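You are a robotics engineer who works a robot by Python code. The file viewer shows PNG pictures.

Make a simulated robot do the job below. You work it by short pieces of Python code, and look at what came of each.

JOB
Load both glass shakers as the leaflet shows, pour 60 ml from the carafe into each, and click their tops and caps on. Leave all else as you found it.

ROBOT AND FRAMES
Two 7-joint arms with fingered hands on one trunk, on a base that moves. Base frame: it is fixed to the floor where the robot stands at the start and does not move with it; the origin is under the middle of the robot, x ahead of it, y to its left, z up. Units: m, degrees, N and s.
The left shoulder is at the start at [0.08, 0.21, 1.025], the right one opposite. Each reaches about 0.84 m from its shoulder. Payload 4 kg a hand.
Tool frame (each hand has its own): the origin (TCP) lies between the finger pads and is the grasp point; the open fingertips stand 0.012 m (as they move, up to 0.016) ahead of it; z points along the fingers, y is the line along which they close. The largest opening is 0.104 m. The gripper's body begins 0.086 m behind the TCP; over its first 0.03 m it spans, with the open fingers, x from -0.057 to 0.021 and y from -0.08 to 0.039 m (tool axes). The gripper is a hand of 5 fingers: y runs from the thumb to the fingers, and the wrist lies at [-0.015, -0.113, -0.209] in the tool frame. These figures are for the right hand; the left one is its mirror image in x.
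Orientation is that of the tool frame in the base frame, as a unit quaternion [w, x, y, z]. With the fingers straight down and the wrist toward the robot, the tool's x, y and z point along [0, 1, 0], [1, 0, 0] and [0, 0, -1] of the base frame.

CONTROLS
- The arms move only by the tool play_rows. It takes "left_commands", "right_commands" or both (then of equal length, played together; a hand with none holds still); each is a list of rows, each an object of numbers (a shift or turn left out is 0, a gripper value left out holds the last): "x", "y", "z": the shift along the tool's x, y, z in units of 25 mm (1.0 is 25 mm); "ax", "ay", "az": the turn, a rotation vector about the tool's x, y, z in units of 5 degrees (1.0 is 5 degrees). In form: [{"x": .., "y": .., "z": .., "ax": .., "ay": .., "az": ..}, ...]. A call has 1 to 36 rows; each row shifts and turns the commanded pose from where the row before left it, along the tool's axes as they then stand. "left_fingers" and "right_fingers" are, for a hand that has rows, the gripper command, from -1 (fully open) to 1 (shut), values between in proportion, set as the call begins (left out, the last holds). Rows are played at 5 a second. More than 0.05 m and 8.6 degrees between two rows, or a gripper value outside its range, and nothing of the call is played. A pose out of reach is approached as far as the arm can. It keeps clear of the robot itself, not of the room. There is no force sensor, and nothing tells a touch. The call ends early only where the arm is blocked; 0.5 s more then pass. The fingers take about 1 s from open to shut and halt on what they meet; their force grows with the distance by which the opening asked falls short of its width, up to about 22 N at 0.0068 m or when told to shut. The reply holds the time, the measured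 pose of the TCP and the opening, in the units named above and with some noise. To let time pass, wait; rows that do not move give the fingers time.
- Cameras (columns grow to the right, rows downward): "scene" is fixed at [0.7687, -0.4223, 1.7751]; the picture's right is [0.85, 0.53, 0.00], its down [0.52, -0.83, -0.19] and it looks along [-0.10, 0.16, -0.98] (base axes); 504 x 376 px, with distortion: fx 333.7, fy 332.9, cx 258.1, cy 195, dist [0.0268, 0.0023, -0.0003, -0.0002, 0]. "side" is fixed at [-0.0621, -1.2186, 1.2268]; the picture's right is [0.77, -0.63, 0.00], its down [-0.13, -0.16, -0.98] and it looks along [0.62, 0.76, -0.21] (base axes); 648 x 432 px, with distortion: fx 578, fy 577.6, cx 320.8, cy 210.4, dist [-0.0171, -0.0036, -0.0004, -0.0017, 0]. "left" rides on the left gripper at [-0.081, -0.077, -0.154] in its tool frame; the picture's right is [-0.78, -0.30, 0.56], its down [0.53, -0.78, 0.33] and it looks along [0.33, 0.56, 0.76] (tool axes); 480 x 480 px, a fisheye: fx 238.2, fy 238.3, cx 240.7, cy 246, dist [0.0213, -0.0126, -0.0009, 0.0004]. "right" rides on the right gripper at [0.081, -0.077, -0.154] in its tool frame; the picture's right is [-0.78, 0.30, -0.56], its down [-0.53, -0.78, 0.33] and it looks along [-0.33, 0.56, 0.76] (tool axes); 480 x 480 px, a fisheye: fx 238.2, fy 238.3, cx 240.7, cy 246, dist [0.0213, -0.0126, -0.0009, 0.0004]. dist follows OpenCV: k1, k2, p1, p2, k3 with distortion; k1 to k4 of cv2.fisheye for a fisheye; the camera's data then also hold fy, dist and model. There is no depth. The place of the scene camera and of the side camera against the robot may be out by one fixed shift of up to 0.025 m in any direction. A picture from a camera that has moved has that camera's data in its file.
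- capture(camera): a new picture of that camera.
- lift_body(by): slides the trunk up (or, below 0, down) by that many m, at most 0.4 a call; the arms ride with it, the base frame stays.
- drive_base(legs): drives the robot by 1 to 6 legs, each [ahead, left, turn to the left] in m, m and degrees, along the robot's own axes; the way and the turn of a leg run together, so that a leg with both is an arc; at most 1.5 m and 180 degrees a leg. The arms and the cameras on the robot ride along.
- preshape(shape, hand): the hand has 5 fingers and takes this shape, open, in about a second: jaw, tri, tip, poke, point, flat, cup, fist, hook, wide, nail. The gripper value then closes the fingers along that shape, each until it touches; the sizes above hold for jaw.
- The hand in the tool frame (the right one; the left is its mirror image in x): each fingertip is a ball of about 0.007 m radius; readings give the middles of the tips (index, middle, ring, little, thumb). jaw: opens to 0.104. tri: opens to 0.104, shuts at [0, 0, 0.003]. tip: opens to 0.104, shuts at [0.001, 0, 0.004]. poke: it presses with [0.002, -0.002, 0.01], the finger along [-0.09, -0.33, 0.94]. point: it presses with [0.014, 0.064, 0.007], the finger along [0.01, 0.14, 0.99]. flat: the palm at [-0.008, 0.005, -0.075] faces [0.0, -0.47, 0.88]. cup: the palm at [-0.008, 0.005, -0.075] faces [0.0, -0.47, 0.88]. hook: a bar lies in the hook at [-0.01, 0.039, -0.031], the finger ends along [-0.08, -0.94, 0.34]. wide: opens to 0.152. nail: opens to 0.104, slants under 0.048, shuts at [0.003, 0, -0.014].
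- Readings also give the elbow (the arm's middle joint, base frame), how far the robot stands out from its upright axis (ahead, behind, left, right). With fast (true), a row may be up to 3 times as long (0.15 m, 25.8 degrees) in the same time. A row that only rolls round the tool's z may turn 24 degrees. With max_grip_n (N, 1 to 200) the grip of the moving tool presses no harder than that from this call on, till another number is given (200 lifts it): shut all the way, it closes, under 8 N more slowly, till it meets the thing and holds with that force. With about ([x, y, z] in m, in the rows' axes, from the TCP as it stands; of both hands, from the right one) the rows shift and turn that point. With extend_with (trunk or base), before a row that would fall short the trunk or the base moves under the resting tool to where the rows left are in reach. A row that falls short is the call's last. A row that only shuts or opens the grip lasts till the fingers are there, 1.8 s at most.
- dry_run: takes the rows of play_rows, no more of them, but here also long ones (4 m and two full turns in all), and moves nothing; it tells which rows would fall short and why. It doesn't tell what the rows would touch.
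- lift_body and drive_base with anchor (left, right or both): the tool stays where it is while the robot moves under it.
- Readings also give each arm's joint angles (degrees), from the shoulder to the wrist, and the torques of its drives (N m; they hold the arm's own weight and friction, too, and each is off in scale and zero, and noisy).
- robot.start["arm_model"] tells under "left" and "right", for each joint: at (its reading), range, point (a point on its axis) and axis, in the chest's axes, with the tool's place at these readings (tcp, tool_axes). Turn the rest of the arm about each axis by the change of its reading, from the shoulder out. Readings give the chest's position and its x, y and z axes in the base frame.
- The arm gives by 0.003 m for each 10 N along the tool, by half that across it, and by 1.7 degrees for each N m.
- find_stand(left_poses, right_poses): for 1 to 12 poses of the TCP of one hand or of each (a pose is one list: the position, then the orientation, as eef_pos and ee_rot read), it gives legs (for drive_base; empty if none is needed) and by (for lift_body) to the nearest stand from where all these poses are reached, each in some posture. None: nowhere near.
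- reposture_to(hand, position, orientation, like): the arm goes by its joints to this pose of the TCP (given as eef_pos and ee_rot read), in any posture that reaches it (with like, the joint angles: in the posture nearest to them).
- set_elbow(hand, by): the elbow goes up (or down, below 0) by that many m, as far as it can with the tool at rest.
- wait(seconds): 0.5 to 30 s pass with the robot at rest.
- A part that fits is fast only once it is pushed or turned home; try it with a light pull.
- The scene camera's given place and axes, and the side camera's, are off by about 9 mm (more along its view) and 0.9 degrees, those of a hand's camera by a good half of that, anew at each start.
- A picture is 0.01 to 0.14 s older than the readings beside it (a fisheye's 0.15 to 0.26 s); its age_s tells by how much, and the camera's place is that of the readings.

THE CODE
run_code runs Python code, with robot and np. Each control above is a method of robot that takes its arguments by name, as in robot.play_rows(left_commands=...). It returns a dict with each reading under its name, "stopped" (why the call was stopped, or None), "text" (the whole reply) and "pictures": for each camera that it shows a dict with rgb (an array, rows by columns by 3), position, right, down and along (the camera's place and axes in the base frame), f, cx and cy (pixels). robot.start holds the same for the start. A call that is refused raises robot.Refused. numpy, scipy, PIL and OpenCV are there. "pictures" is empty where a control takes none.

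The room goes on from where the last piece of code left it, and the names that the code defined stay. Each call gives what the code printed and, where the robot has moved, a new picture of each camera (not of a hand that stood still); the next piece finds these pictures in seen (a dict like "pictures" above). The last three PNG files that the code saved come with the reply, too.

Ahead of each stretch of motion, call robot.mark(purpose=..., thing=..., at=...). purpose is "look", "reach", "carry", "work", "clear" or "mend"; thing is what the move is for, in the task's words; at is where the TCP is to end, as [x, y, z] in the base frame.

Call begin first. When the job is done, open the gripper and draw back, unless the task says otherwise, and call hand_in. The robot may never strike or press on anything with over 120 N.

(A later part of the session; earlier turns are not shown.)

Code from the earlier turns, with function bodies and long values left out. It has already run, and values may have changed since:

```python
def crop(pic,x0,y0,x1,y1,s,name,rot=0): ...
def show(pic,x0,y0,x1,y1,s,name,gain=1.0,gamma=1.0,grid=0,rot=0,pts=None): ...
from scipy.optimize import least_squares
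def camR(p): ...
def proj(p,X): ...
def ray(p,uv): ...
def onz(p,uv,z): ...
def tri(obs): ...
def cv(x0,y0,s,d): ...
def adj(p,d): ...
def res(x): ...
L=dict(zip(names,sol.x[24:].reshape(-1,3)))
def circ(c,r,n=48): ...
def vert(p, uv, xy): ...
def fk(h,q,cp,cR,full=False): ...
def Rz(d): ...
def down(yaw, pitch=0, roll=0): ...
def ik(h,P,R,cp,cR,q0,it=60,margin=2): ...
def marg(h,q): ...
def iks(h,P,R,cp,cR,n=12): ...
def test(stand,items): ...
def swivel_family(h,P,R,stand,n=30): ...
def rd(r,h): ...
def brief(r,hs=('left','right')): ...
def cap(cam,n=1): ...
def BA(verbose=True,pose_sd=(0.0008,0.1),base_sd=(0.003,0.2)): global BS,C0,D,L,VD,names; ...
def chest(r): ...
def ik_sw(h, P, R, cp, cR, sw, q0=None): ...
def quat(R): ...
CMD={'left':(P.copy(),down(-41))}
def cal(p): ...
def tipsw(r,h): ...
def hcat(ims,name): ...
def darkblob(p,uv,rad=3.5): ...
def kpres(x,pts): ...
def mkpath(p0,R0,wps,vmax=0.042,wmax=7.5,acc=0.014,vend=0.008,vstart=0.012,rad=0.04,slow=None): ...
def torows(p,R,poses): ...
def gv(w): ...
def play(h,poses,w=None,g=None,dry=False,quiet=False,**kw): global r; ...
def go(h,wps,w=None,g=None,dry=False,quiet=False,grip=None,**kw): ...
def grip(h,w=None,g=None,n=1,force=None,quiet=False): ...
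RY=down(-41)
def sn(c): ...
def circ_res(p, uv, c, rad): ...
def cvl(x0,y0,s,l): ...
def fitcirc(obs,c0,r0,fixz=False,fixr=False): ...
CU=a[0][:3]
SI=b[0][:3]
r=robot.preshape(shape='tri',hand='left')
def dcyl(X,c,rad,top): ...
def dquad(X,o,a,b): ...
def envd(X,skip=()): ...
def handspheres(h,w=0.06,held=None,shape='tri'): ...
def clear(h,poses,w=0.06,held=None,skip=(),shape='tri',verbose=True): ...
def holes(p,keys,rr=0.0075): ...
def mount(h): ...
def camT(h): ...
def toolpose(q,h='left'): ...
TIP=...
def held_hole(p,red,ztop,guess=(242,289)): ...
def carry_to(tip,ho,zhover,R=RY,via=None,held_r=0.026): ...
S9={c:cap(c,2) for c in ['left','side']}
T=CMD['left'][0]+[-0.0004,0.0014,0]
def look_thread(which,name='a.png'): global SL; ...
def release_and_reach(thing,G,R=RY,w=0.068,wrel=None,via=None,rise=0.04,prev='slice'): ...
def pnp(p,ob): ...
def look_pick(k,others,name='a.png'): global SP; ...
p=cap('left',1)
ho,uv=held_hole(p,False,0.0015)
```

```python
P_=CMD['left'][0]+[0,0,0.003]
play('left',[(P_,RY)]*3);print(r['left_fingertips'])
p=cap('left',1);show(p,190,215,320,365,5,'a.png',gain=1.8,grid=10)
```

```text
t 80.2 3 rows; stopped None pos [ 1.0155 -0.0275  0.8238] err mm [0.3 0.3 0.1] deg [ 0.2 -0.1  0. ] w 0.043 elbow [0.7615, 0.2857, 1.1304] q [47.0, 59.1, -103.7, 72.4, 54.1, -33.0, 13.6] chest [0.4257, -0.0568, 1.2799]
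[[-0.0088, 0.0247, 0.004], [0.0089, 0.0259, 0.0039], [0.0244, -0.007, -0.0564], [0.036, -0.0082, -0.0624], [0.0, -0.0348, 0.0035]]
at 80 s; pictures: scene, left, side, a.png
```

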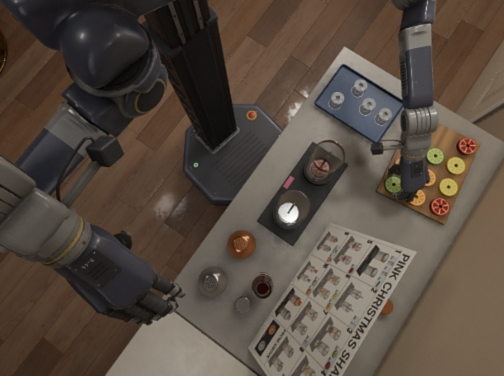

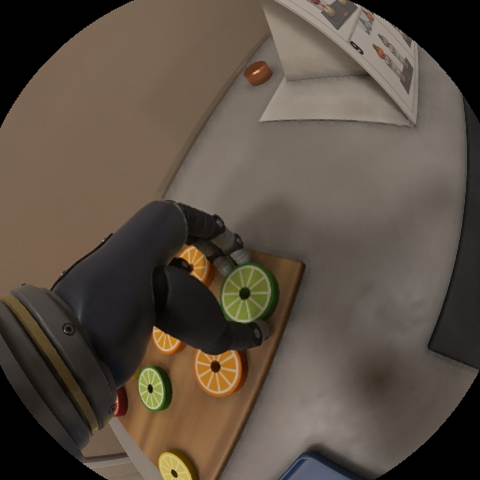

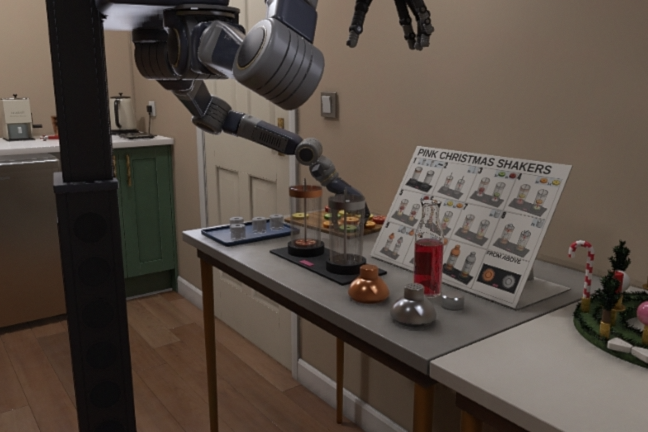

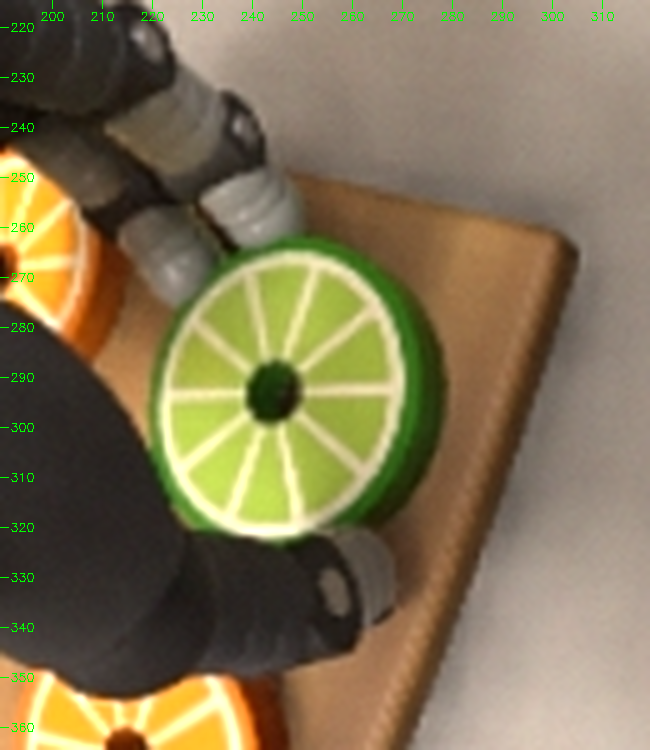

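```python
ho,uv=held_hole(p,False,0.002,(244,293));print(ho,uv)
def look_hover(which,red,ztop,thick,name='a.png',rad=0.026):
    global SH
    SH={c:cap(c,2) for c in ['left','side']};C=CU if which=='cu' else SI;tip=TIP[which]
    h_,uv=held_hole(SH['left'],red,ztop,UVH);q=cal(SH['left']);tp,tR=toolpose(q);hw=tp+tR@h_
    print('hole px',np.round(uv,1),'tool',h_,'hole-tip mm',np.round((hw-tip)*1000,1))
    a=show(q,200,235,340,365,5,None,gain=1.8,grid=10,pts=proj(q,np.vstack([circ(C,0.0415),circ(np.r_[tip[:2],hw[2]],0.005,16)]+[[tip[0],tip[1],z] for z in np.arange(0.83,0.99,0.02)])))
    q=cal(SH['side']);u=proj(q,tip)[0];b=show(q,u[0]-25,u[1]-25,u[0]+25,u[1]+20,15,None,gain=1.8,grid=5,pts=proj(q,np.vstack([tip,circ(np.r_[tip[:2],hw[2]],rad,16)])))
    hcat([a,b],name);return hw
UVH=uv
robot.mark(purpose='carry',thing='green slice',at=[0.794,-0.26,0.99])
poses,c=carry_to(TIP['si'],ho,1.017)
if c>0.004 and play('left',poses,dry=True): play('left',poses)
hw=look_hover('si',False,0.002,0.009)
```

```text
[ 0.0012 -0.0049  0.002 ] (np.float64(244.2250147252443), np.float64(293.2527393285289))
clearance [('sirod', (0.01, 12, 33)), ('cu', (0.031, 7, 8)), ('si', (0.034, 13, 26)), ('curod', (0.058, 7, 9))]
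14 rows: every row is in reach
t 83.5 14 rows; stopped None pos [ 0.797  -0.2664  1.0175] err mm [ 0.2 -2.3  0.5] deg [ 0.2 -0.1  0. ] w 0.0422 elbow [0.8384, 0.0929, 1.1874] q [3.5, 72.1, -86.0, 100.7, 38.4, -83.4, 69.0] chest [0.4259, -0.0555, 1.2788]
hole px [242.2 292. ] tool [ 0.0026 -0.003   0.002 ] hole-tip mm [ 2.9 -3.2 20.4]
at 84 s; pictures: scene, left, side, a.png
```

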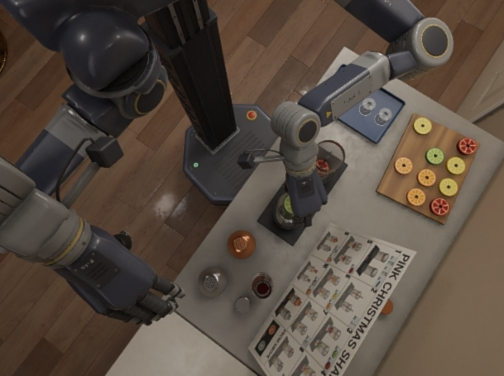

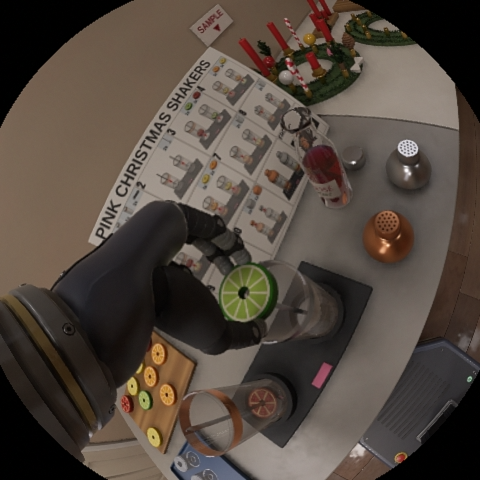

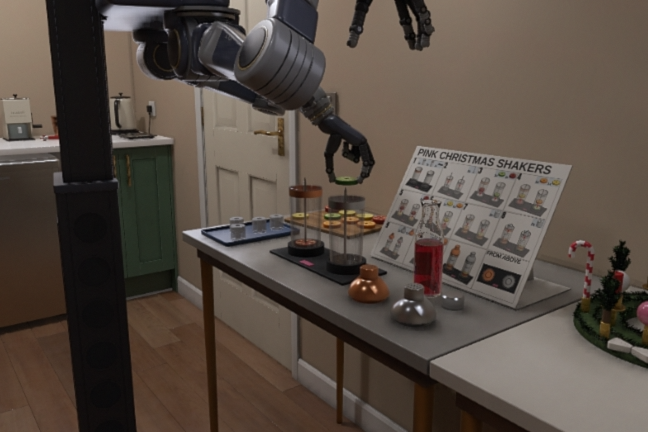

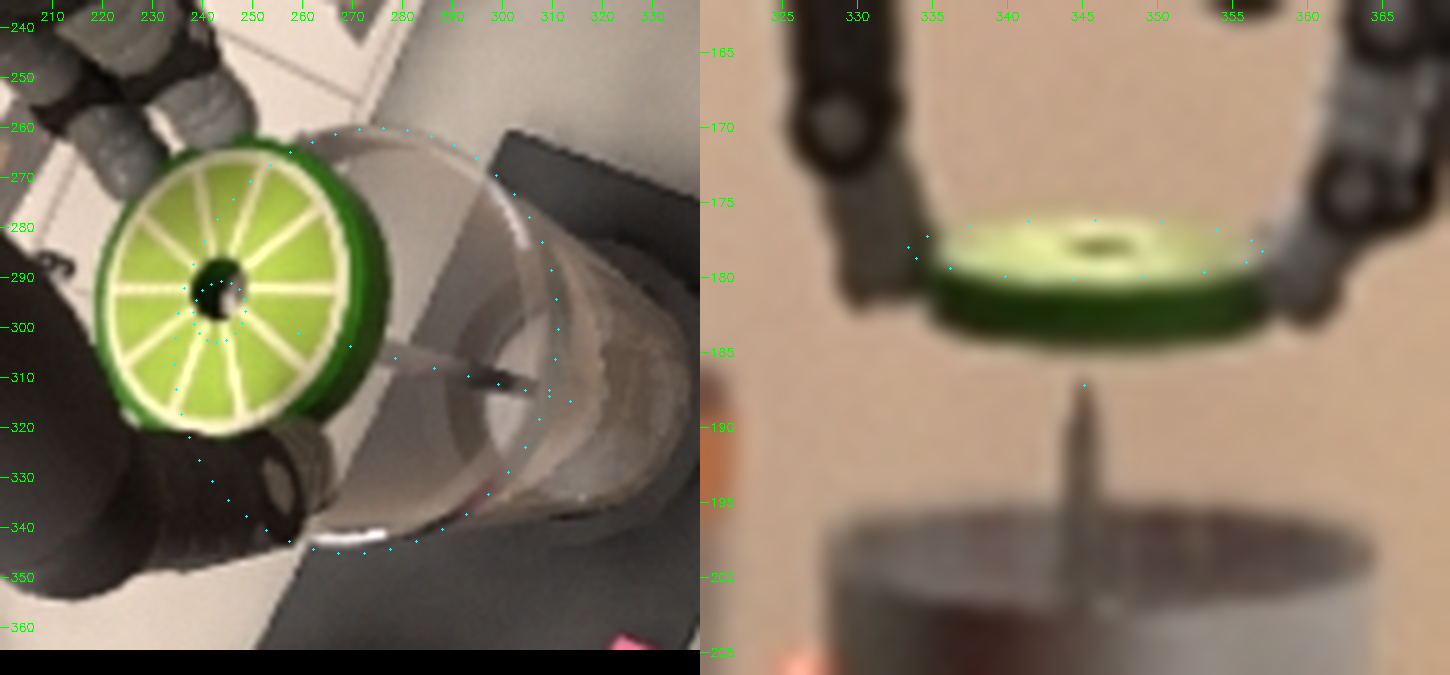

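```python
from scipy.ndimage import map_coordinates
from scipy.optimize import minimize
def ringfit(p,ztop,free_z=False):
    c=camT('left');B=p['f32'][:,:,2].astype(float)
    a=np.radians(np.arange(0,360,4));cs=np.stack([np.cos(a),np.sin(a),0*a],1)
    def sc(x):
        o=np.array([x[0],x[1],ztop])
        s=lambda rr:map_coordinates(B,proj(c,o+cs*rr)[:,::-1].T,order=1)
        return -np.clip(s(x[2])-0.5*(s(x[2]+0.002)+s(x[2]-0.002)),-20,40).mean()
    best=min(((sc([x,y,0.0228]),x,y) for x in np.arange(-0.006,0.0061,0.001) for y in np.arange(-0.009,0.0061,0.001)))
    s=minimize(sc,[best[1],best[2],0.0228],method='Nelder-Mead',options=dict(xatol=1e-5,fatol=1e-3,initial_simplex=np.array([best[1],best[2],0.0228])+0.0006*np.vstack([np.zeros(3),np.eye(3)])))
    o=np.array([s.x[0],s.x[1],ztop]);return o,proj(c,o)[0],s.x[2],-s.fun
print(ringfit(SH['left'],0.002),ringfit(S9['left'],-0.0015))
def held_hole(p,red,ztop,guess=None):
    o,uv,rr,sc=ringfit(p,ztop);print('ring r %.4f score %.0f'%(rr,sc));return o,uv
def thread(dxy,z,which):
    T=CMD['left'][0]+[dxy[0],dxy[1],0];R=CMD['left'][1]
    go('left',[(T-[0,0,0.005],R),(np.r_[T[:2],z],R)],vmax=0.008,vstart=0.004,vend=0.004,rad=0.003)
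    look_thread(which)
thread((-0.0009,0.0029),0.987,'si')
```

```text
(array([ 0.0017, -0.0038,  0.002 ]), array([243.3031, 292.3358]), np.float64(0.022300636042720062), np.float64(37.04206977107623)) (array([ 0.0003, -0.0017, -0.0015]), array([241.3923, 288.5538]), np.float64(0.022274092677124845), np.float64(31.67671140427263))
t 85.0 5 rows; stopped None pos [ 0.7956 -0.2618  0.9872] err mm [-0.3 -0.6  0.2] deg [ 0.2 -0.1  0. ] w 0.0422 elbow [0.8326, 0.1032, 1.1716] q [4.9, 68.7, -90.1, 100.2, 34.3, -80.0, 70.3] chest [0.4259, -0.0562, 1.2806]
at 85 s; pictures: scene, left, side, a.png
```

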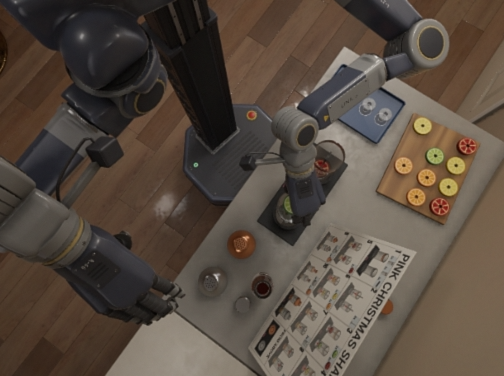

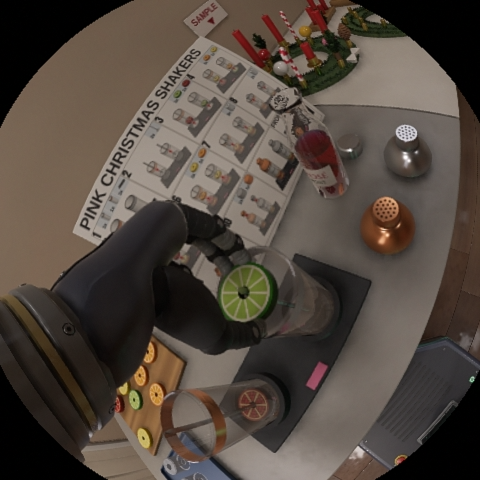

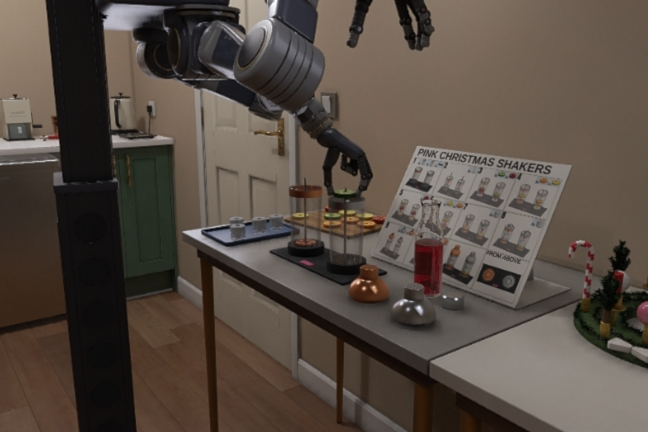

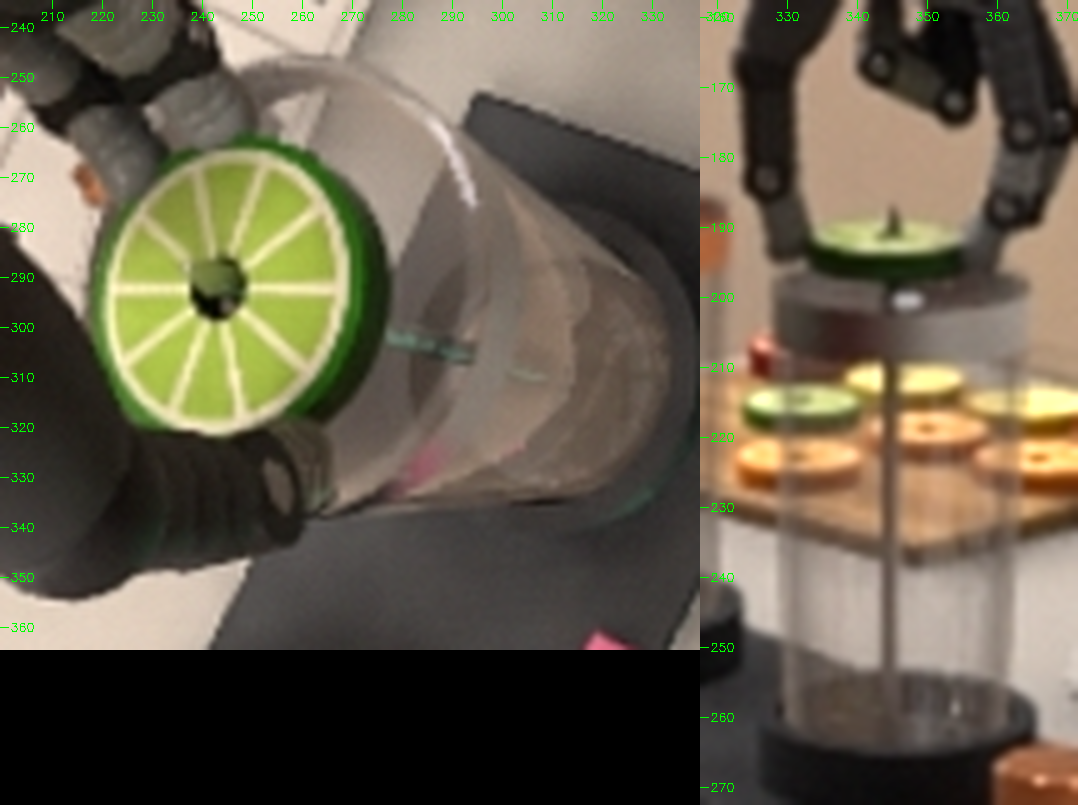

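```python
release_and_reach('yellow slice',np.r_[L['Y1'][:2],0.8235],prev='green slice',via=[(np.array([0.90,-0.05,1.0]),None)])
o=look_pick('Y1',['O1','O2'])
```

```text
clearance [('si', (0.014, 0, 8)), ('curod', (0.021, 5, 8)), ('sirod', (0.028, 0, 8)), ('cu', (0.031, 6, 8))]
18 rows: every row is in reach
t 90.5 18 rows; stopped None pos [0.9988 0.1823 0.8228] err mm [-1.9 -0.6 -0.7] deg [-0.2  0.1  0. ] w 0.0694 elbow [0.6584, 0.3703, 1.1372] q [77.0, 60.1, -104.4, 70.9, 88.8, -36.2, -39.4] chest [0.4263, -0.0549, 1.2802]
true tool [1.0011 0.1831 0.8244] slice top in tool [-0.0004 -0.0002  0.0024] res [-0.  -0.   0.  -0.  -0.   0.1]
at 91 s; pictures: scene, left, side, a.png
```

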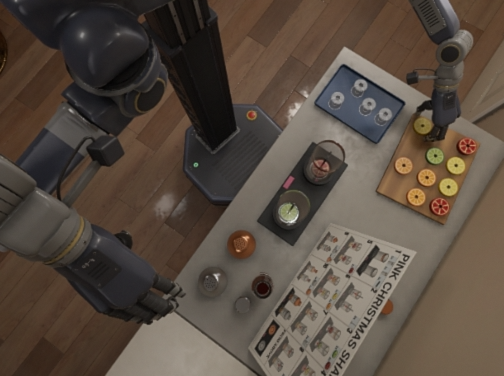

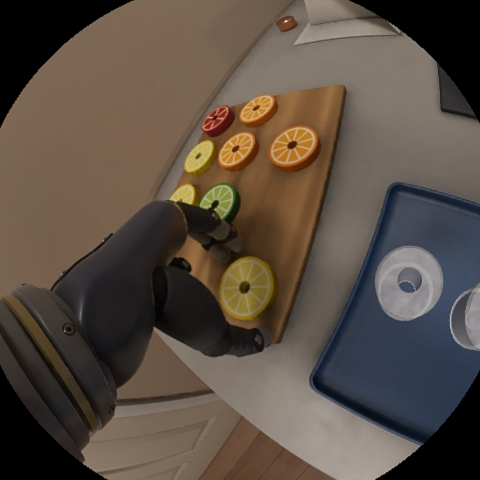

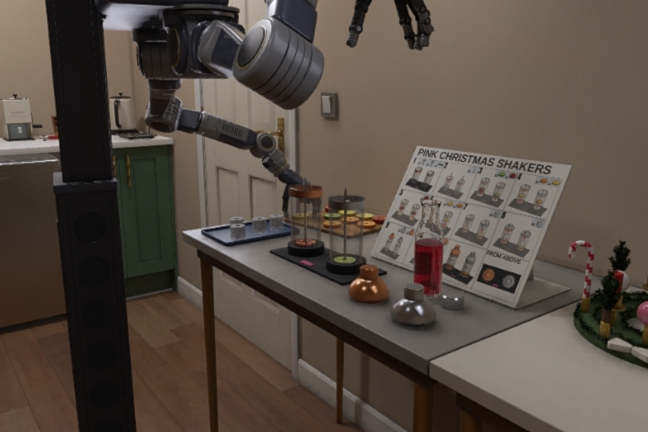

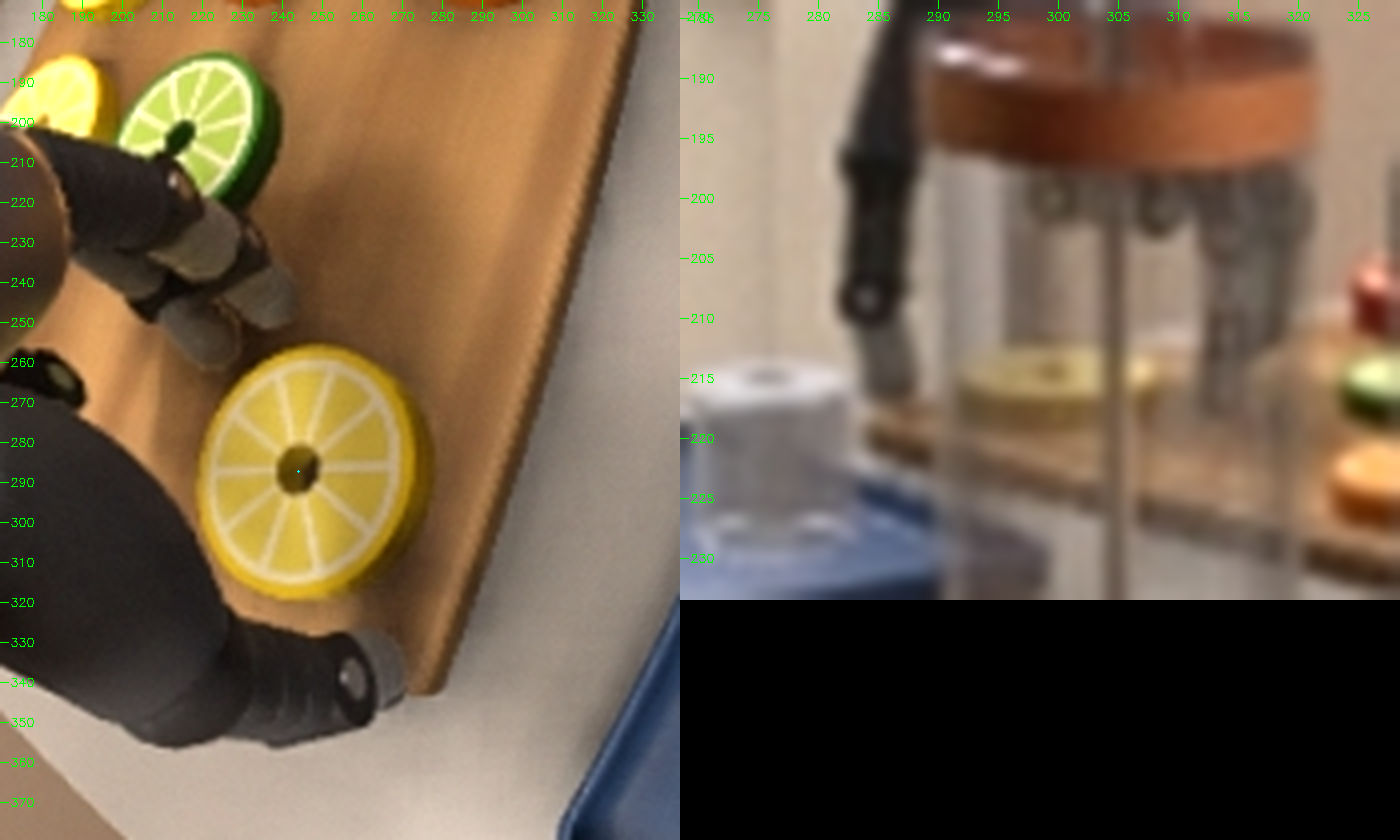

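```python
def grip_and_carry(thing,which,red,R=RY,via=None):
    global ho,hw,UVH
    ztop=-0.0012 if red else 0.0022
    grip('left',g=1,force=6)
    assert 0.038<r['left_grip_width']<0.050,'not gripped'
    p=cap('left',1);ho,UVH=held_hole(p,red,ztop);print('hole in tool',ho)
    robot.mark(purpose='carry',thing=thing,at=np.r_[TIP[which][:2],0.987].tolist())
    poses,c=carry_to(TIP[which]+[0,0.0005,0],ho,1.018,R=R,via=via)
    if c>0.004 and play('left',poses,dry=True): play('left',poses)
    else: raise RuntimeError('path')
    hw=look_hover(which,red,ztop,0.009)
grip_and_carry('yellow slice','cu',False)
```

```text
t 91.4 1 rows; stopped None pos [0.9989 0.1825 0.8228] err mm [-1.8 -0.4 -0.7] deg [-0.1 -0.2  0. ] w 0.0515 elbow [0.6584, 0.3703, 1.1372] q [77.1, 60.1, -104.4, 71.0, 88.7, -36.2, -39.2] chest [0.4265, -0.0548, 1.28]
Traceback (most recent call last):
  File "code49", line 13, in <module>
    grip_and_carry('yellow slice','cu',False)
    ~~~~~~~~~~~~~~^^^^^^^^^^^^^^^^^^^^^^^^^^^
  File "code49", line 6, in grip_and_carry
    assert 0.038<r['left_grip_width']<0.050,'not gripped'
           ^^^^^^^^^^^^^^^^^^^^^^^^^^^^^^^^
AssertionError: not gripped
at 91 s; pictures: scene, left, side
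```

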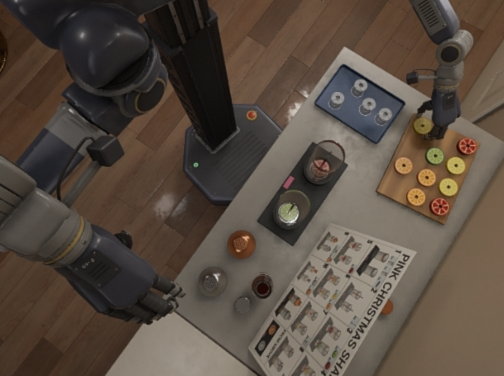

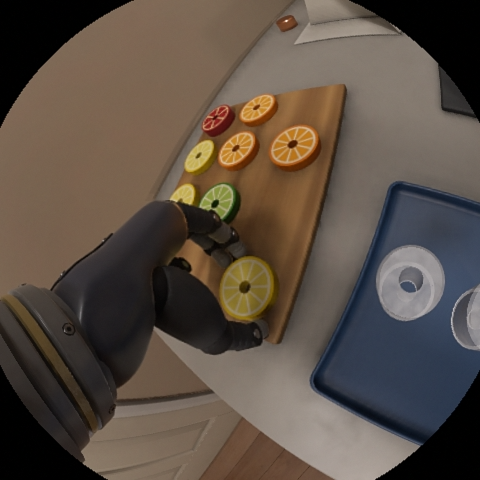

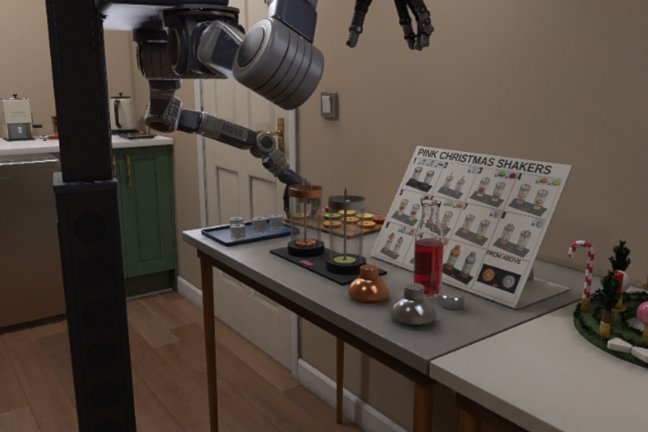

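```python
print(r['left_fingertips']);p=cap('left',2);show(p,190,215,320,365,5,'a.png',gain=1.8,grid=10)
```

```text
[[-0.0079, 0.0318, 0.0039], [0.0093, 0.0317, 0.0037], [0.0254, -0.0074, -0.0551], [0.0358, -0.0091, -0.0619], [0.0001, -0.0332, 0.003]]
at 91 s; pictures: a.png
```

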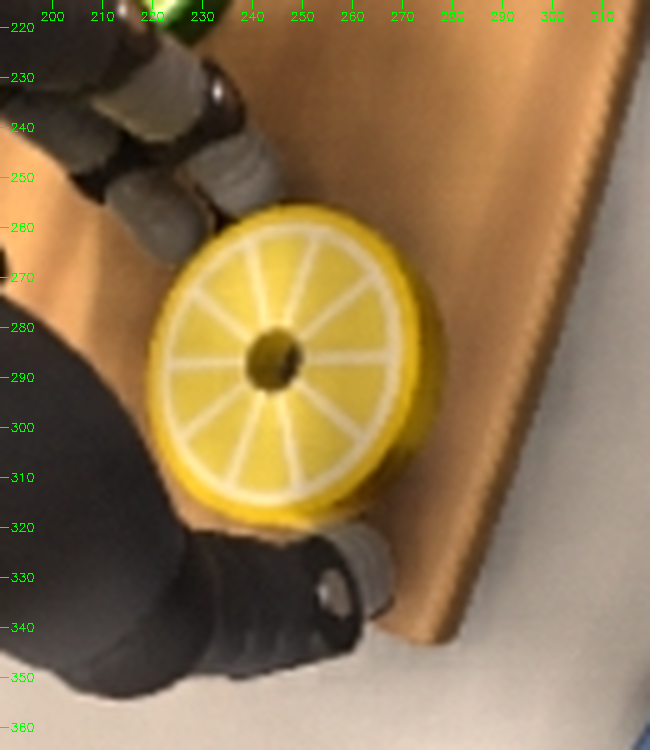

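```python
def grip_slice(force=6):
    grip('left',g=1,force=force)
    for i in range(2):
        if r['left_grip_width']<0.0465: break
        play('left',[(CMD['left'][0]+[0,0,0.0009],CMD['left'][1])]*2)
    print(r['left_fingertips'])
    assert 0.038<r['left_grip_width']<0.0465,'not gripped'
def carry_slice(thing,which,red,R=RY,via=None):
    global ho,hw,UVH
    ztop=-0.0012 if red else 0.0022
    p=cap('left',1);ho,UVH=held_hole(p,red,ztop);print('hole in tool',ho)
    robot.mark(purpose='carry',thing=thing,at=np.r_[TIP[which][:2],0.987].tolist())
    poses,c=carry_to(TIP[which]+[0,0.0005,0],ho,1.018,R=R,via=via)
    if c>0.004 and play('left',poses,dry=True): play('left',poses)
    else: raise RuntimeError('path')
    hw=look_hover(which,red,ztop,0.009)
play('left',[(CMD['left'][0]+[0,0,0.0009],RY)]*2);print(r['left_fingertips'])
assert 0.038<r['left_grip_width']<0.0465
carry_slice('yellow slice','cu',False)
```

```text
t 92.9 2 rows; stopped None pos [1.0001 0.1833 0.8247] err mm [-0.6  0.4  0.3] deg [-0.1 -0.   0. ] w 0.044 elbow [0.6582, 0.3699, 1.1357] q [77.1, 60.2, -104.5, 71.3, 88.4, -36.3, -38.7] chest [0.4267, -0.0546, 1.28]
[[-0.0087, 0.0296, 0.0037], [0.0085, 0.0284, 0.0042], [0.025, -0.0064, -0.0627], [0.0362, -0.0072, -0.0688], [-0.0004, -0.0317, 0.0029]]
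ring r 0.0223 score 32
hole in tool [-0.0003 -0.0008  0.0022]
clearance [('curod', (0.011, 12, 26)), ('cu', (0.035, 13, 26)), ('si', (0.098, 13, 0)), ('sirod', (0.125, 13, 1))]
14 rows: every row is in reach
t 96.6 14 rows; stopped None pos [ 0.8029 -0.1009  1.0172] err mm [-1.2 -1.8 -0.8] deg [-0.1 -0.2  0. ] w 0.0436 elbow [0.7953, 0.277, 1.1802] q [41.6, 70.2, -95.2, 127.8, 39.2, -78.9, 60.3] chest [0.4273, -0.0551, 1.2793]
ring r 0.0222 score 27
hole px [244.2 288. ] tool [-0.0003 -0.0008  0.0022] hole-tip mm [ 1.  -0.5 18.9]
at 97 s; pictures: scene, left, side, a.png
```

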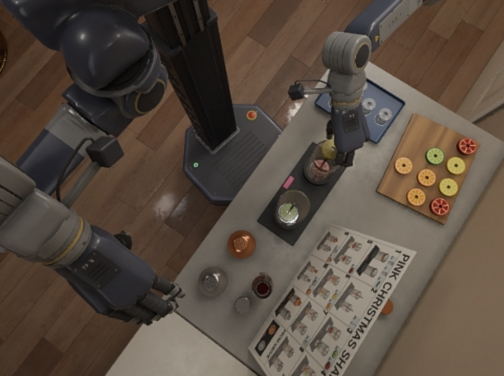

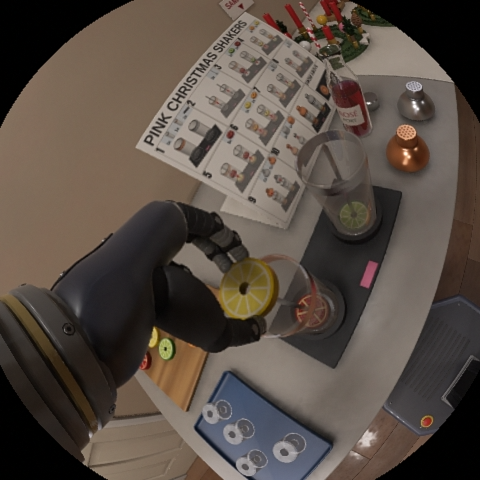

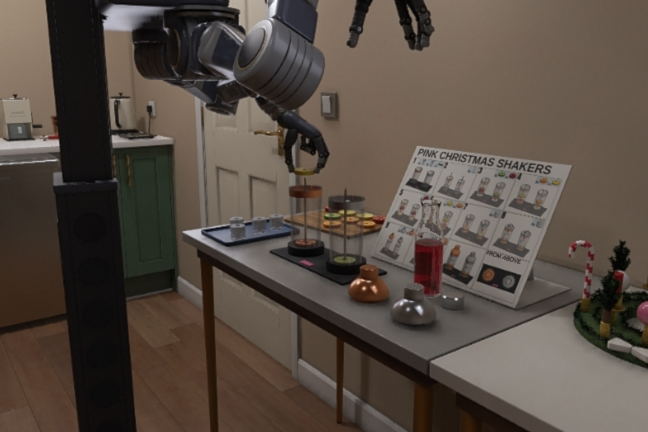

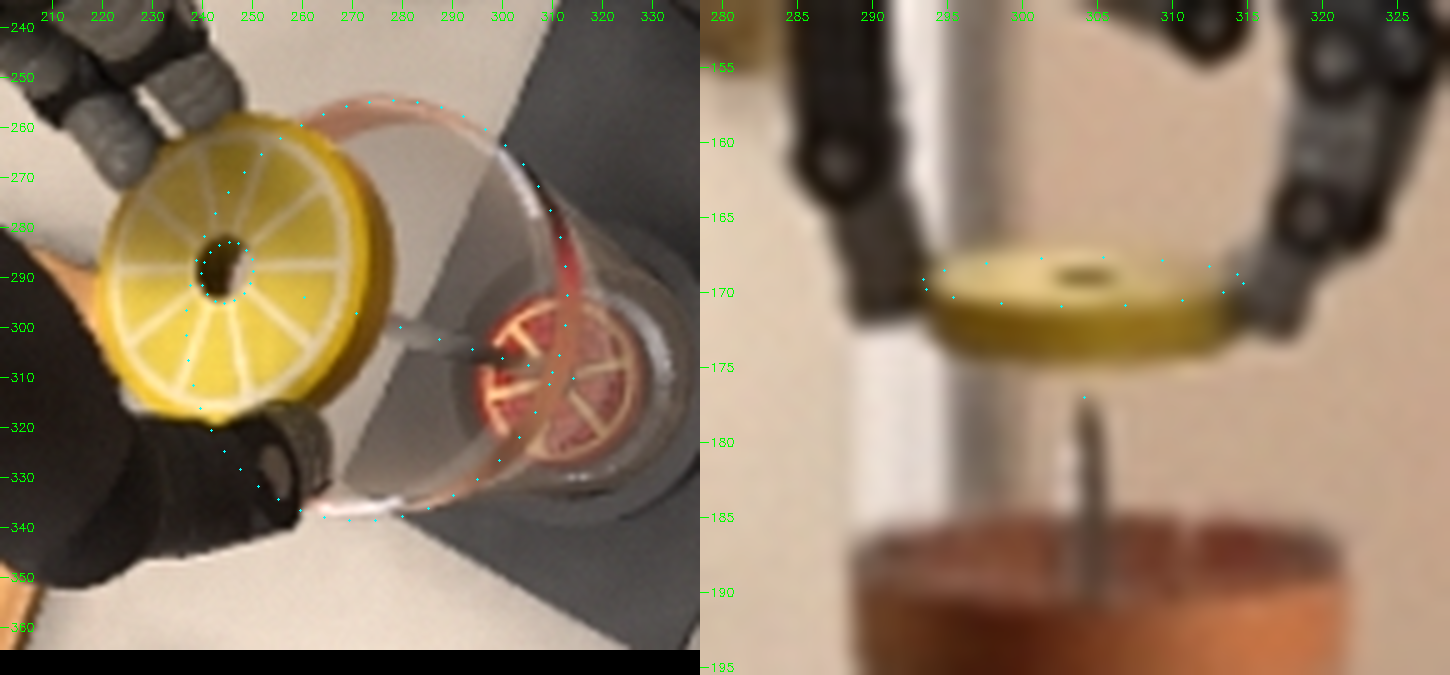

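```python
thread((0,-0.0007),0.987,'cu')
```

```text
t 97.9 5 rows; stopped None pos [ 0.804  -0.1009  0.9879] err mm [-0.1 -1.1  0.9] deg [-0.1 -0.2  0. ] w 0.0436 elbow [0.7884, 0.2801, 1.1643] q [43.2, 66.5, -101.4, 125.6, 32.7, -75.2, 60.2] chest [0.4273, -0.055, 1.2793]
at 98 s; pictures: scene, left, side, a.png
```

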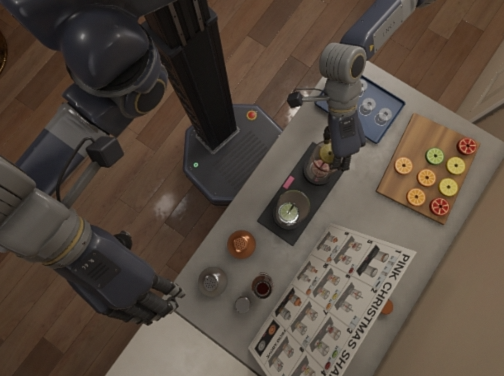

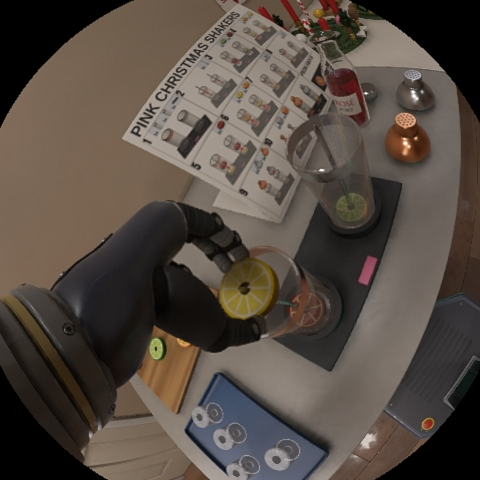

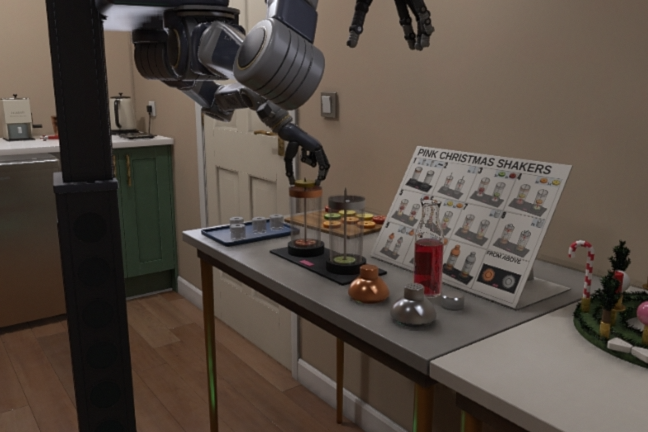

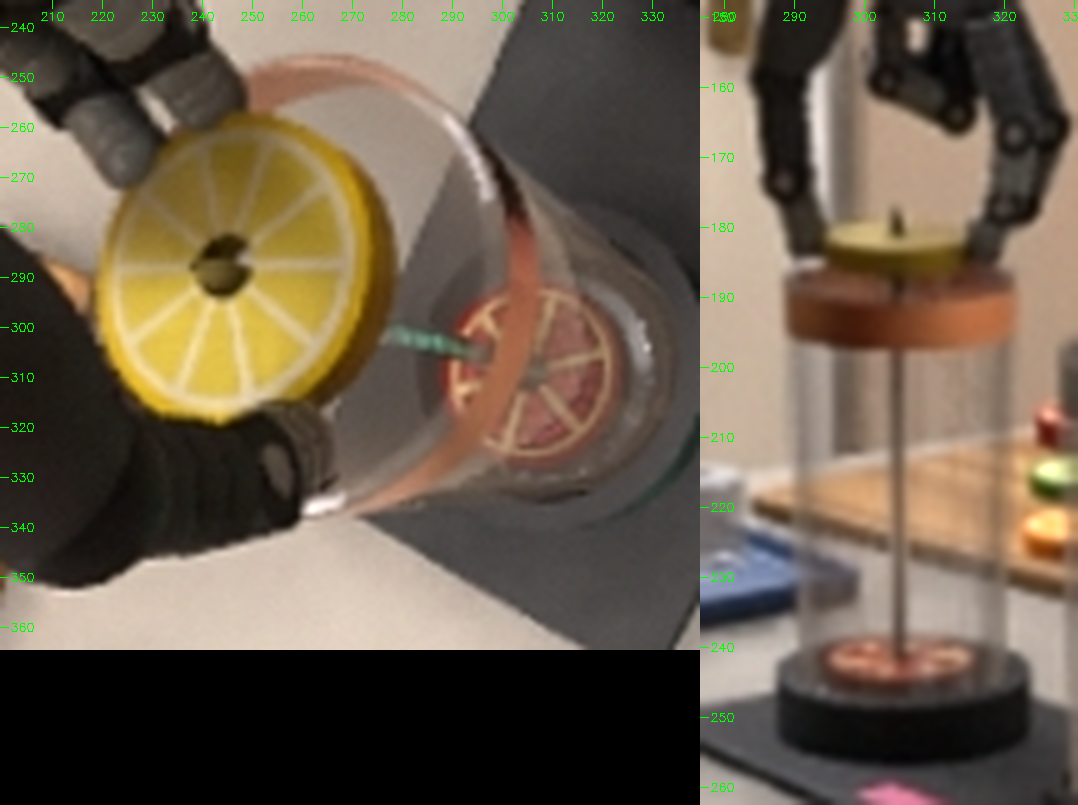

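```python
release_and_reach('orange slice',np.r_[L['O3'][:2],0.8242],prev='yellow slice')
o=look_pick('O3',['O1'])
```

```text
clearance [('cu', (0.014, 0, 0)), ('curod', (0.029, 0, 8)), ('si', (0.086, 0, 0)), ('wall', (0.103, 11, 6))]
14 rows: every row is in reach
t 103.2 14 rows; stopped None pos [ 1.0842 -0.0211  0.8242] err mm [-1.8  0.7  0. ] deg [-0.2 -0.2  0. ] w 0.072 elbow [0.7872, 0.2463, 1.1304] q [37.0, 59.5, -93.0, 53.2, 71.8, -33.1, -8.8] chest [0.4269, -0.0551, 1.2797]
true tool [ 1.086  -0.0222  0.8239] slice top in tool [ 0.0002 -0.0002  0.0021] res [-0.  0.  0. -0.]
at 103 s; pictures: scene, left, side, a.png
```

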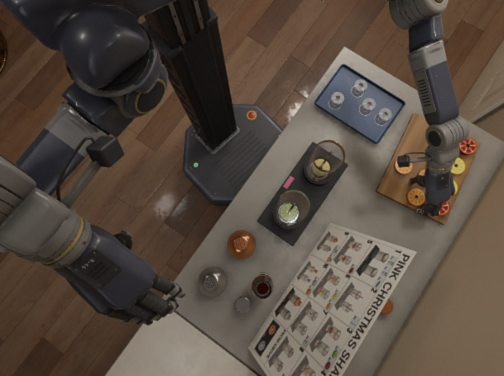

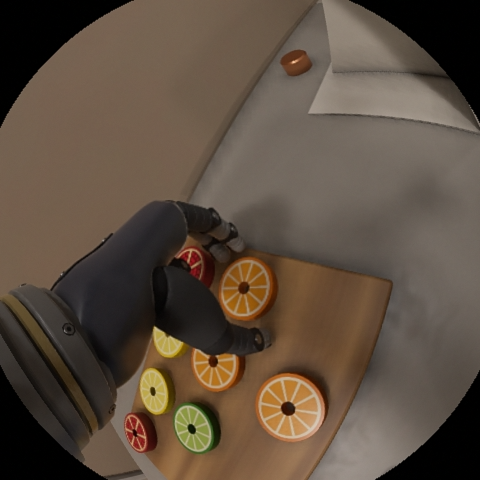

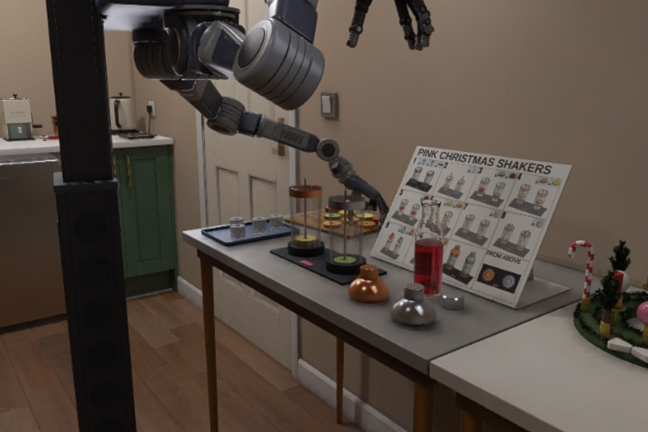

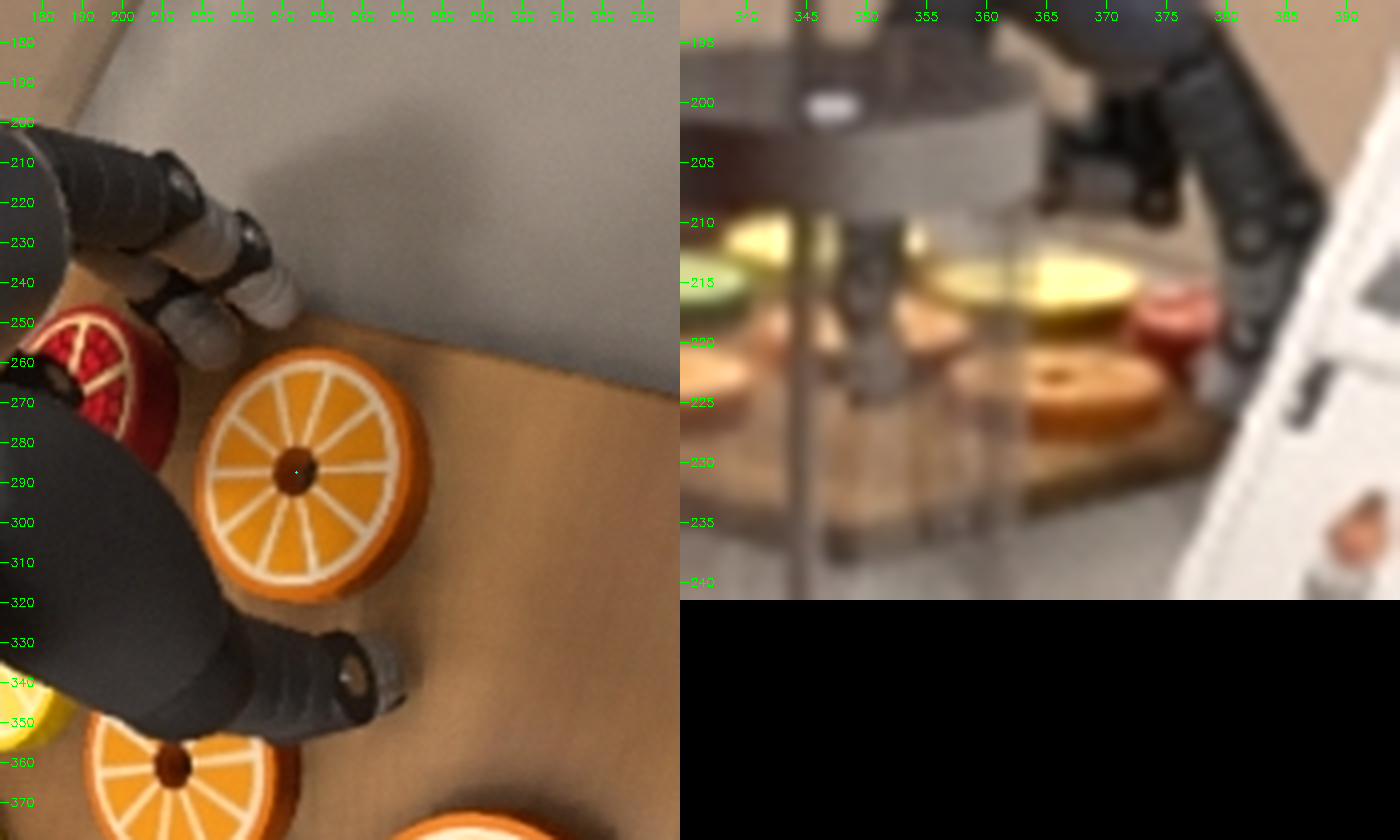

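```python
grip_slice()
carry_slice('orange slice','si',False)
```

```text
t 104.3 1 rows; stopped None pos [ 1.0845 -0.0226  0.8242] err mm [-1.5 -0.8  0. ] deg [-0.   0.1  0. ] w 0.0562 elbow [0.7872, 0.2463, 1.1304] q [37.0, 59.5, -93.1, 53.3, 71.8, -33.2, -8.7] chest [0.4268, -0.0553, 1.2797]
t 105.2 2 rows; stopped None pos [ 1.0849 -0.0221  0.8245] err mm [-1.1 -0.3 -0.6] deg [-0.1 -0.   0.2] w 0.0438 elbow [0.7872, 0.2463, 1.1304] q [37.0, 59.5, -93.0, 53.3, 71.8, -33.2, -8.7] chest [0.427, -0.0551, 1.2797]
[[-0.0095, 0.0254, 0.0039], [0.0082, 0.0254, 0.0039], [0.0249, -0.0064, -0.0583], [0.0359, -0.0083, -0.064], [-0.0002, -0.035, 0.0031]]
ring r 0.0221 score 38
hole in tool [ 0.0008 -0.0039  0.0022]
clearance [('sirod', (0.011, 13, 33)), ('si', (0.035, 14, 26)), ('cu', (0.049, 8, 8)), ('leaflet', (0.055, 7, 1))]
15 rows: every row is in reach
t 109.3 15 rows; stopped None pos [ 0.7956 -0.2638  1.0181] err mm [-0.7 -1.1  0.1] deg [-0.1 -0.   0.2] w 0.0427 elbow [0.8382, 0.0959, 1.195] q [4.1, 73.6, -87.2, 101.4, 39.6, -82.6, 70.2] chest [0.427, -0.0568, 1.2802]
ring r 0.0223 score 37
hole px [244. 292.] tool [ 0.0011 -0.0038  0.0022] hole-tip mm [ 1.2  0.5 20.1]
at 109 s; pictures: scene, left, side, a.png
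```

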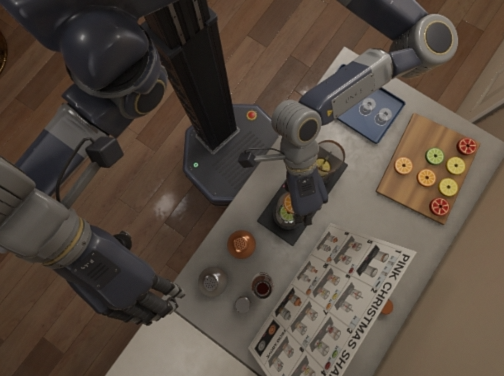

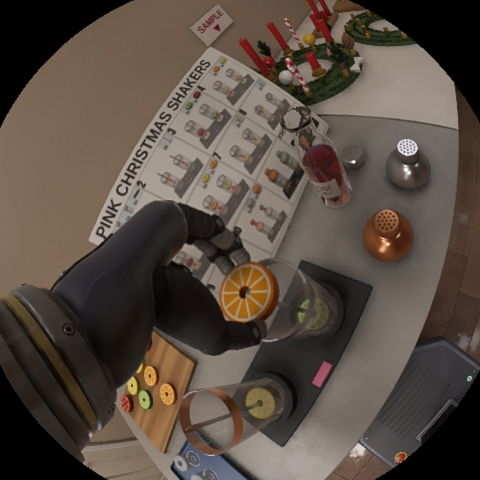

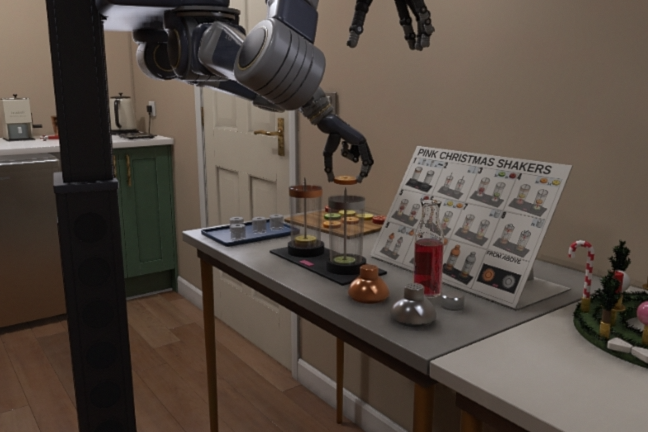

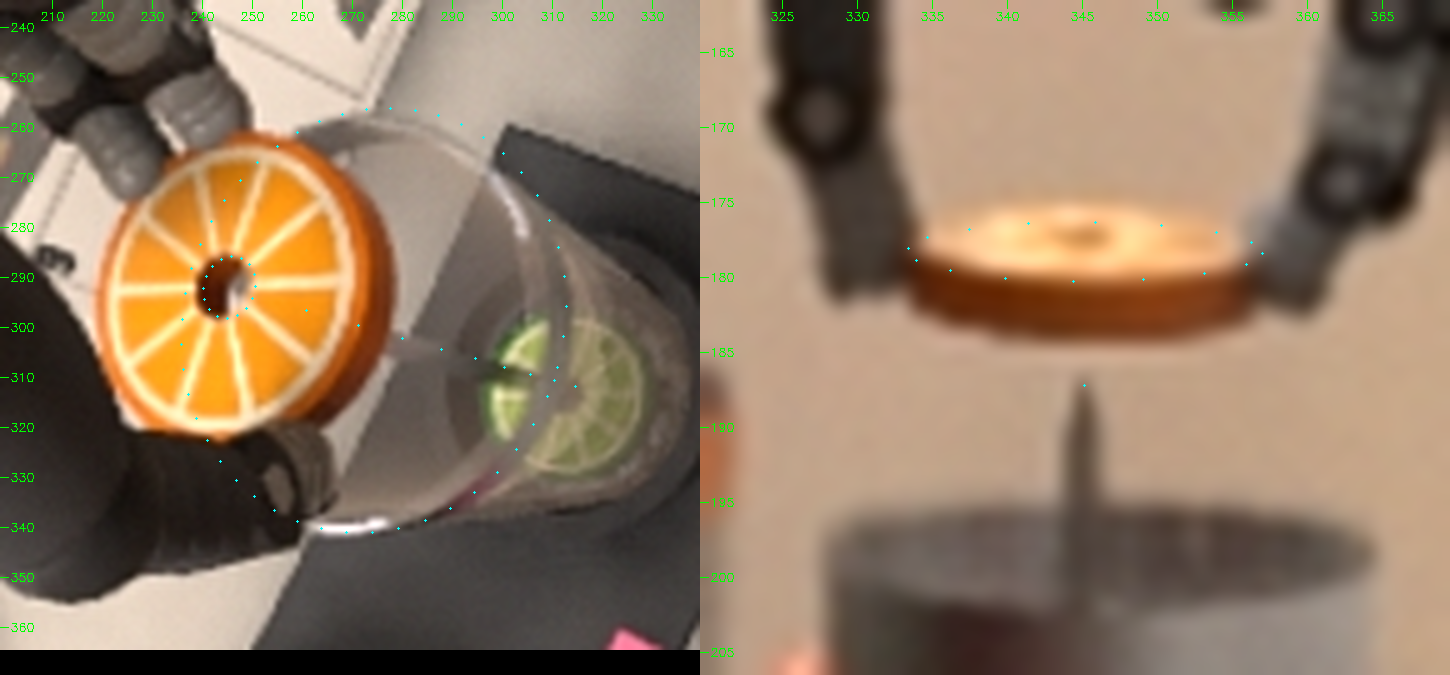

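```python
thread((0,-0.0004),0.9865,'si')
```

```text
t 110.7 5 rows; stopped None pos [ 0.7951 -0.2617  0.9856] err mm [-1.2  1.4 -0.9] deg [-0.1 -0.   0.2] w 0.0429 elbow [0.836, 0.0974, 1.1799] q [4.6, 70.2, -91.4, 99.9, 35.2, -79.1, 71.7] chest [0.4264, -0.0562, 1.2805]
at 111 s; pictures: scene, left, side, a.png
```

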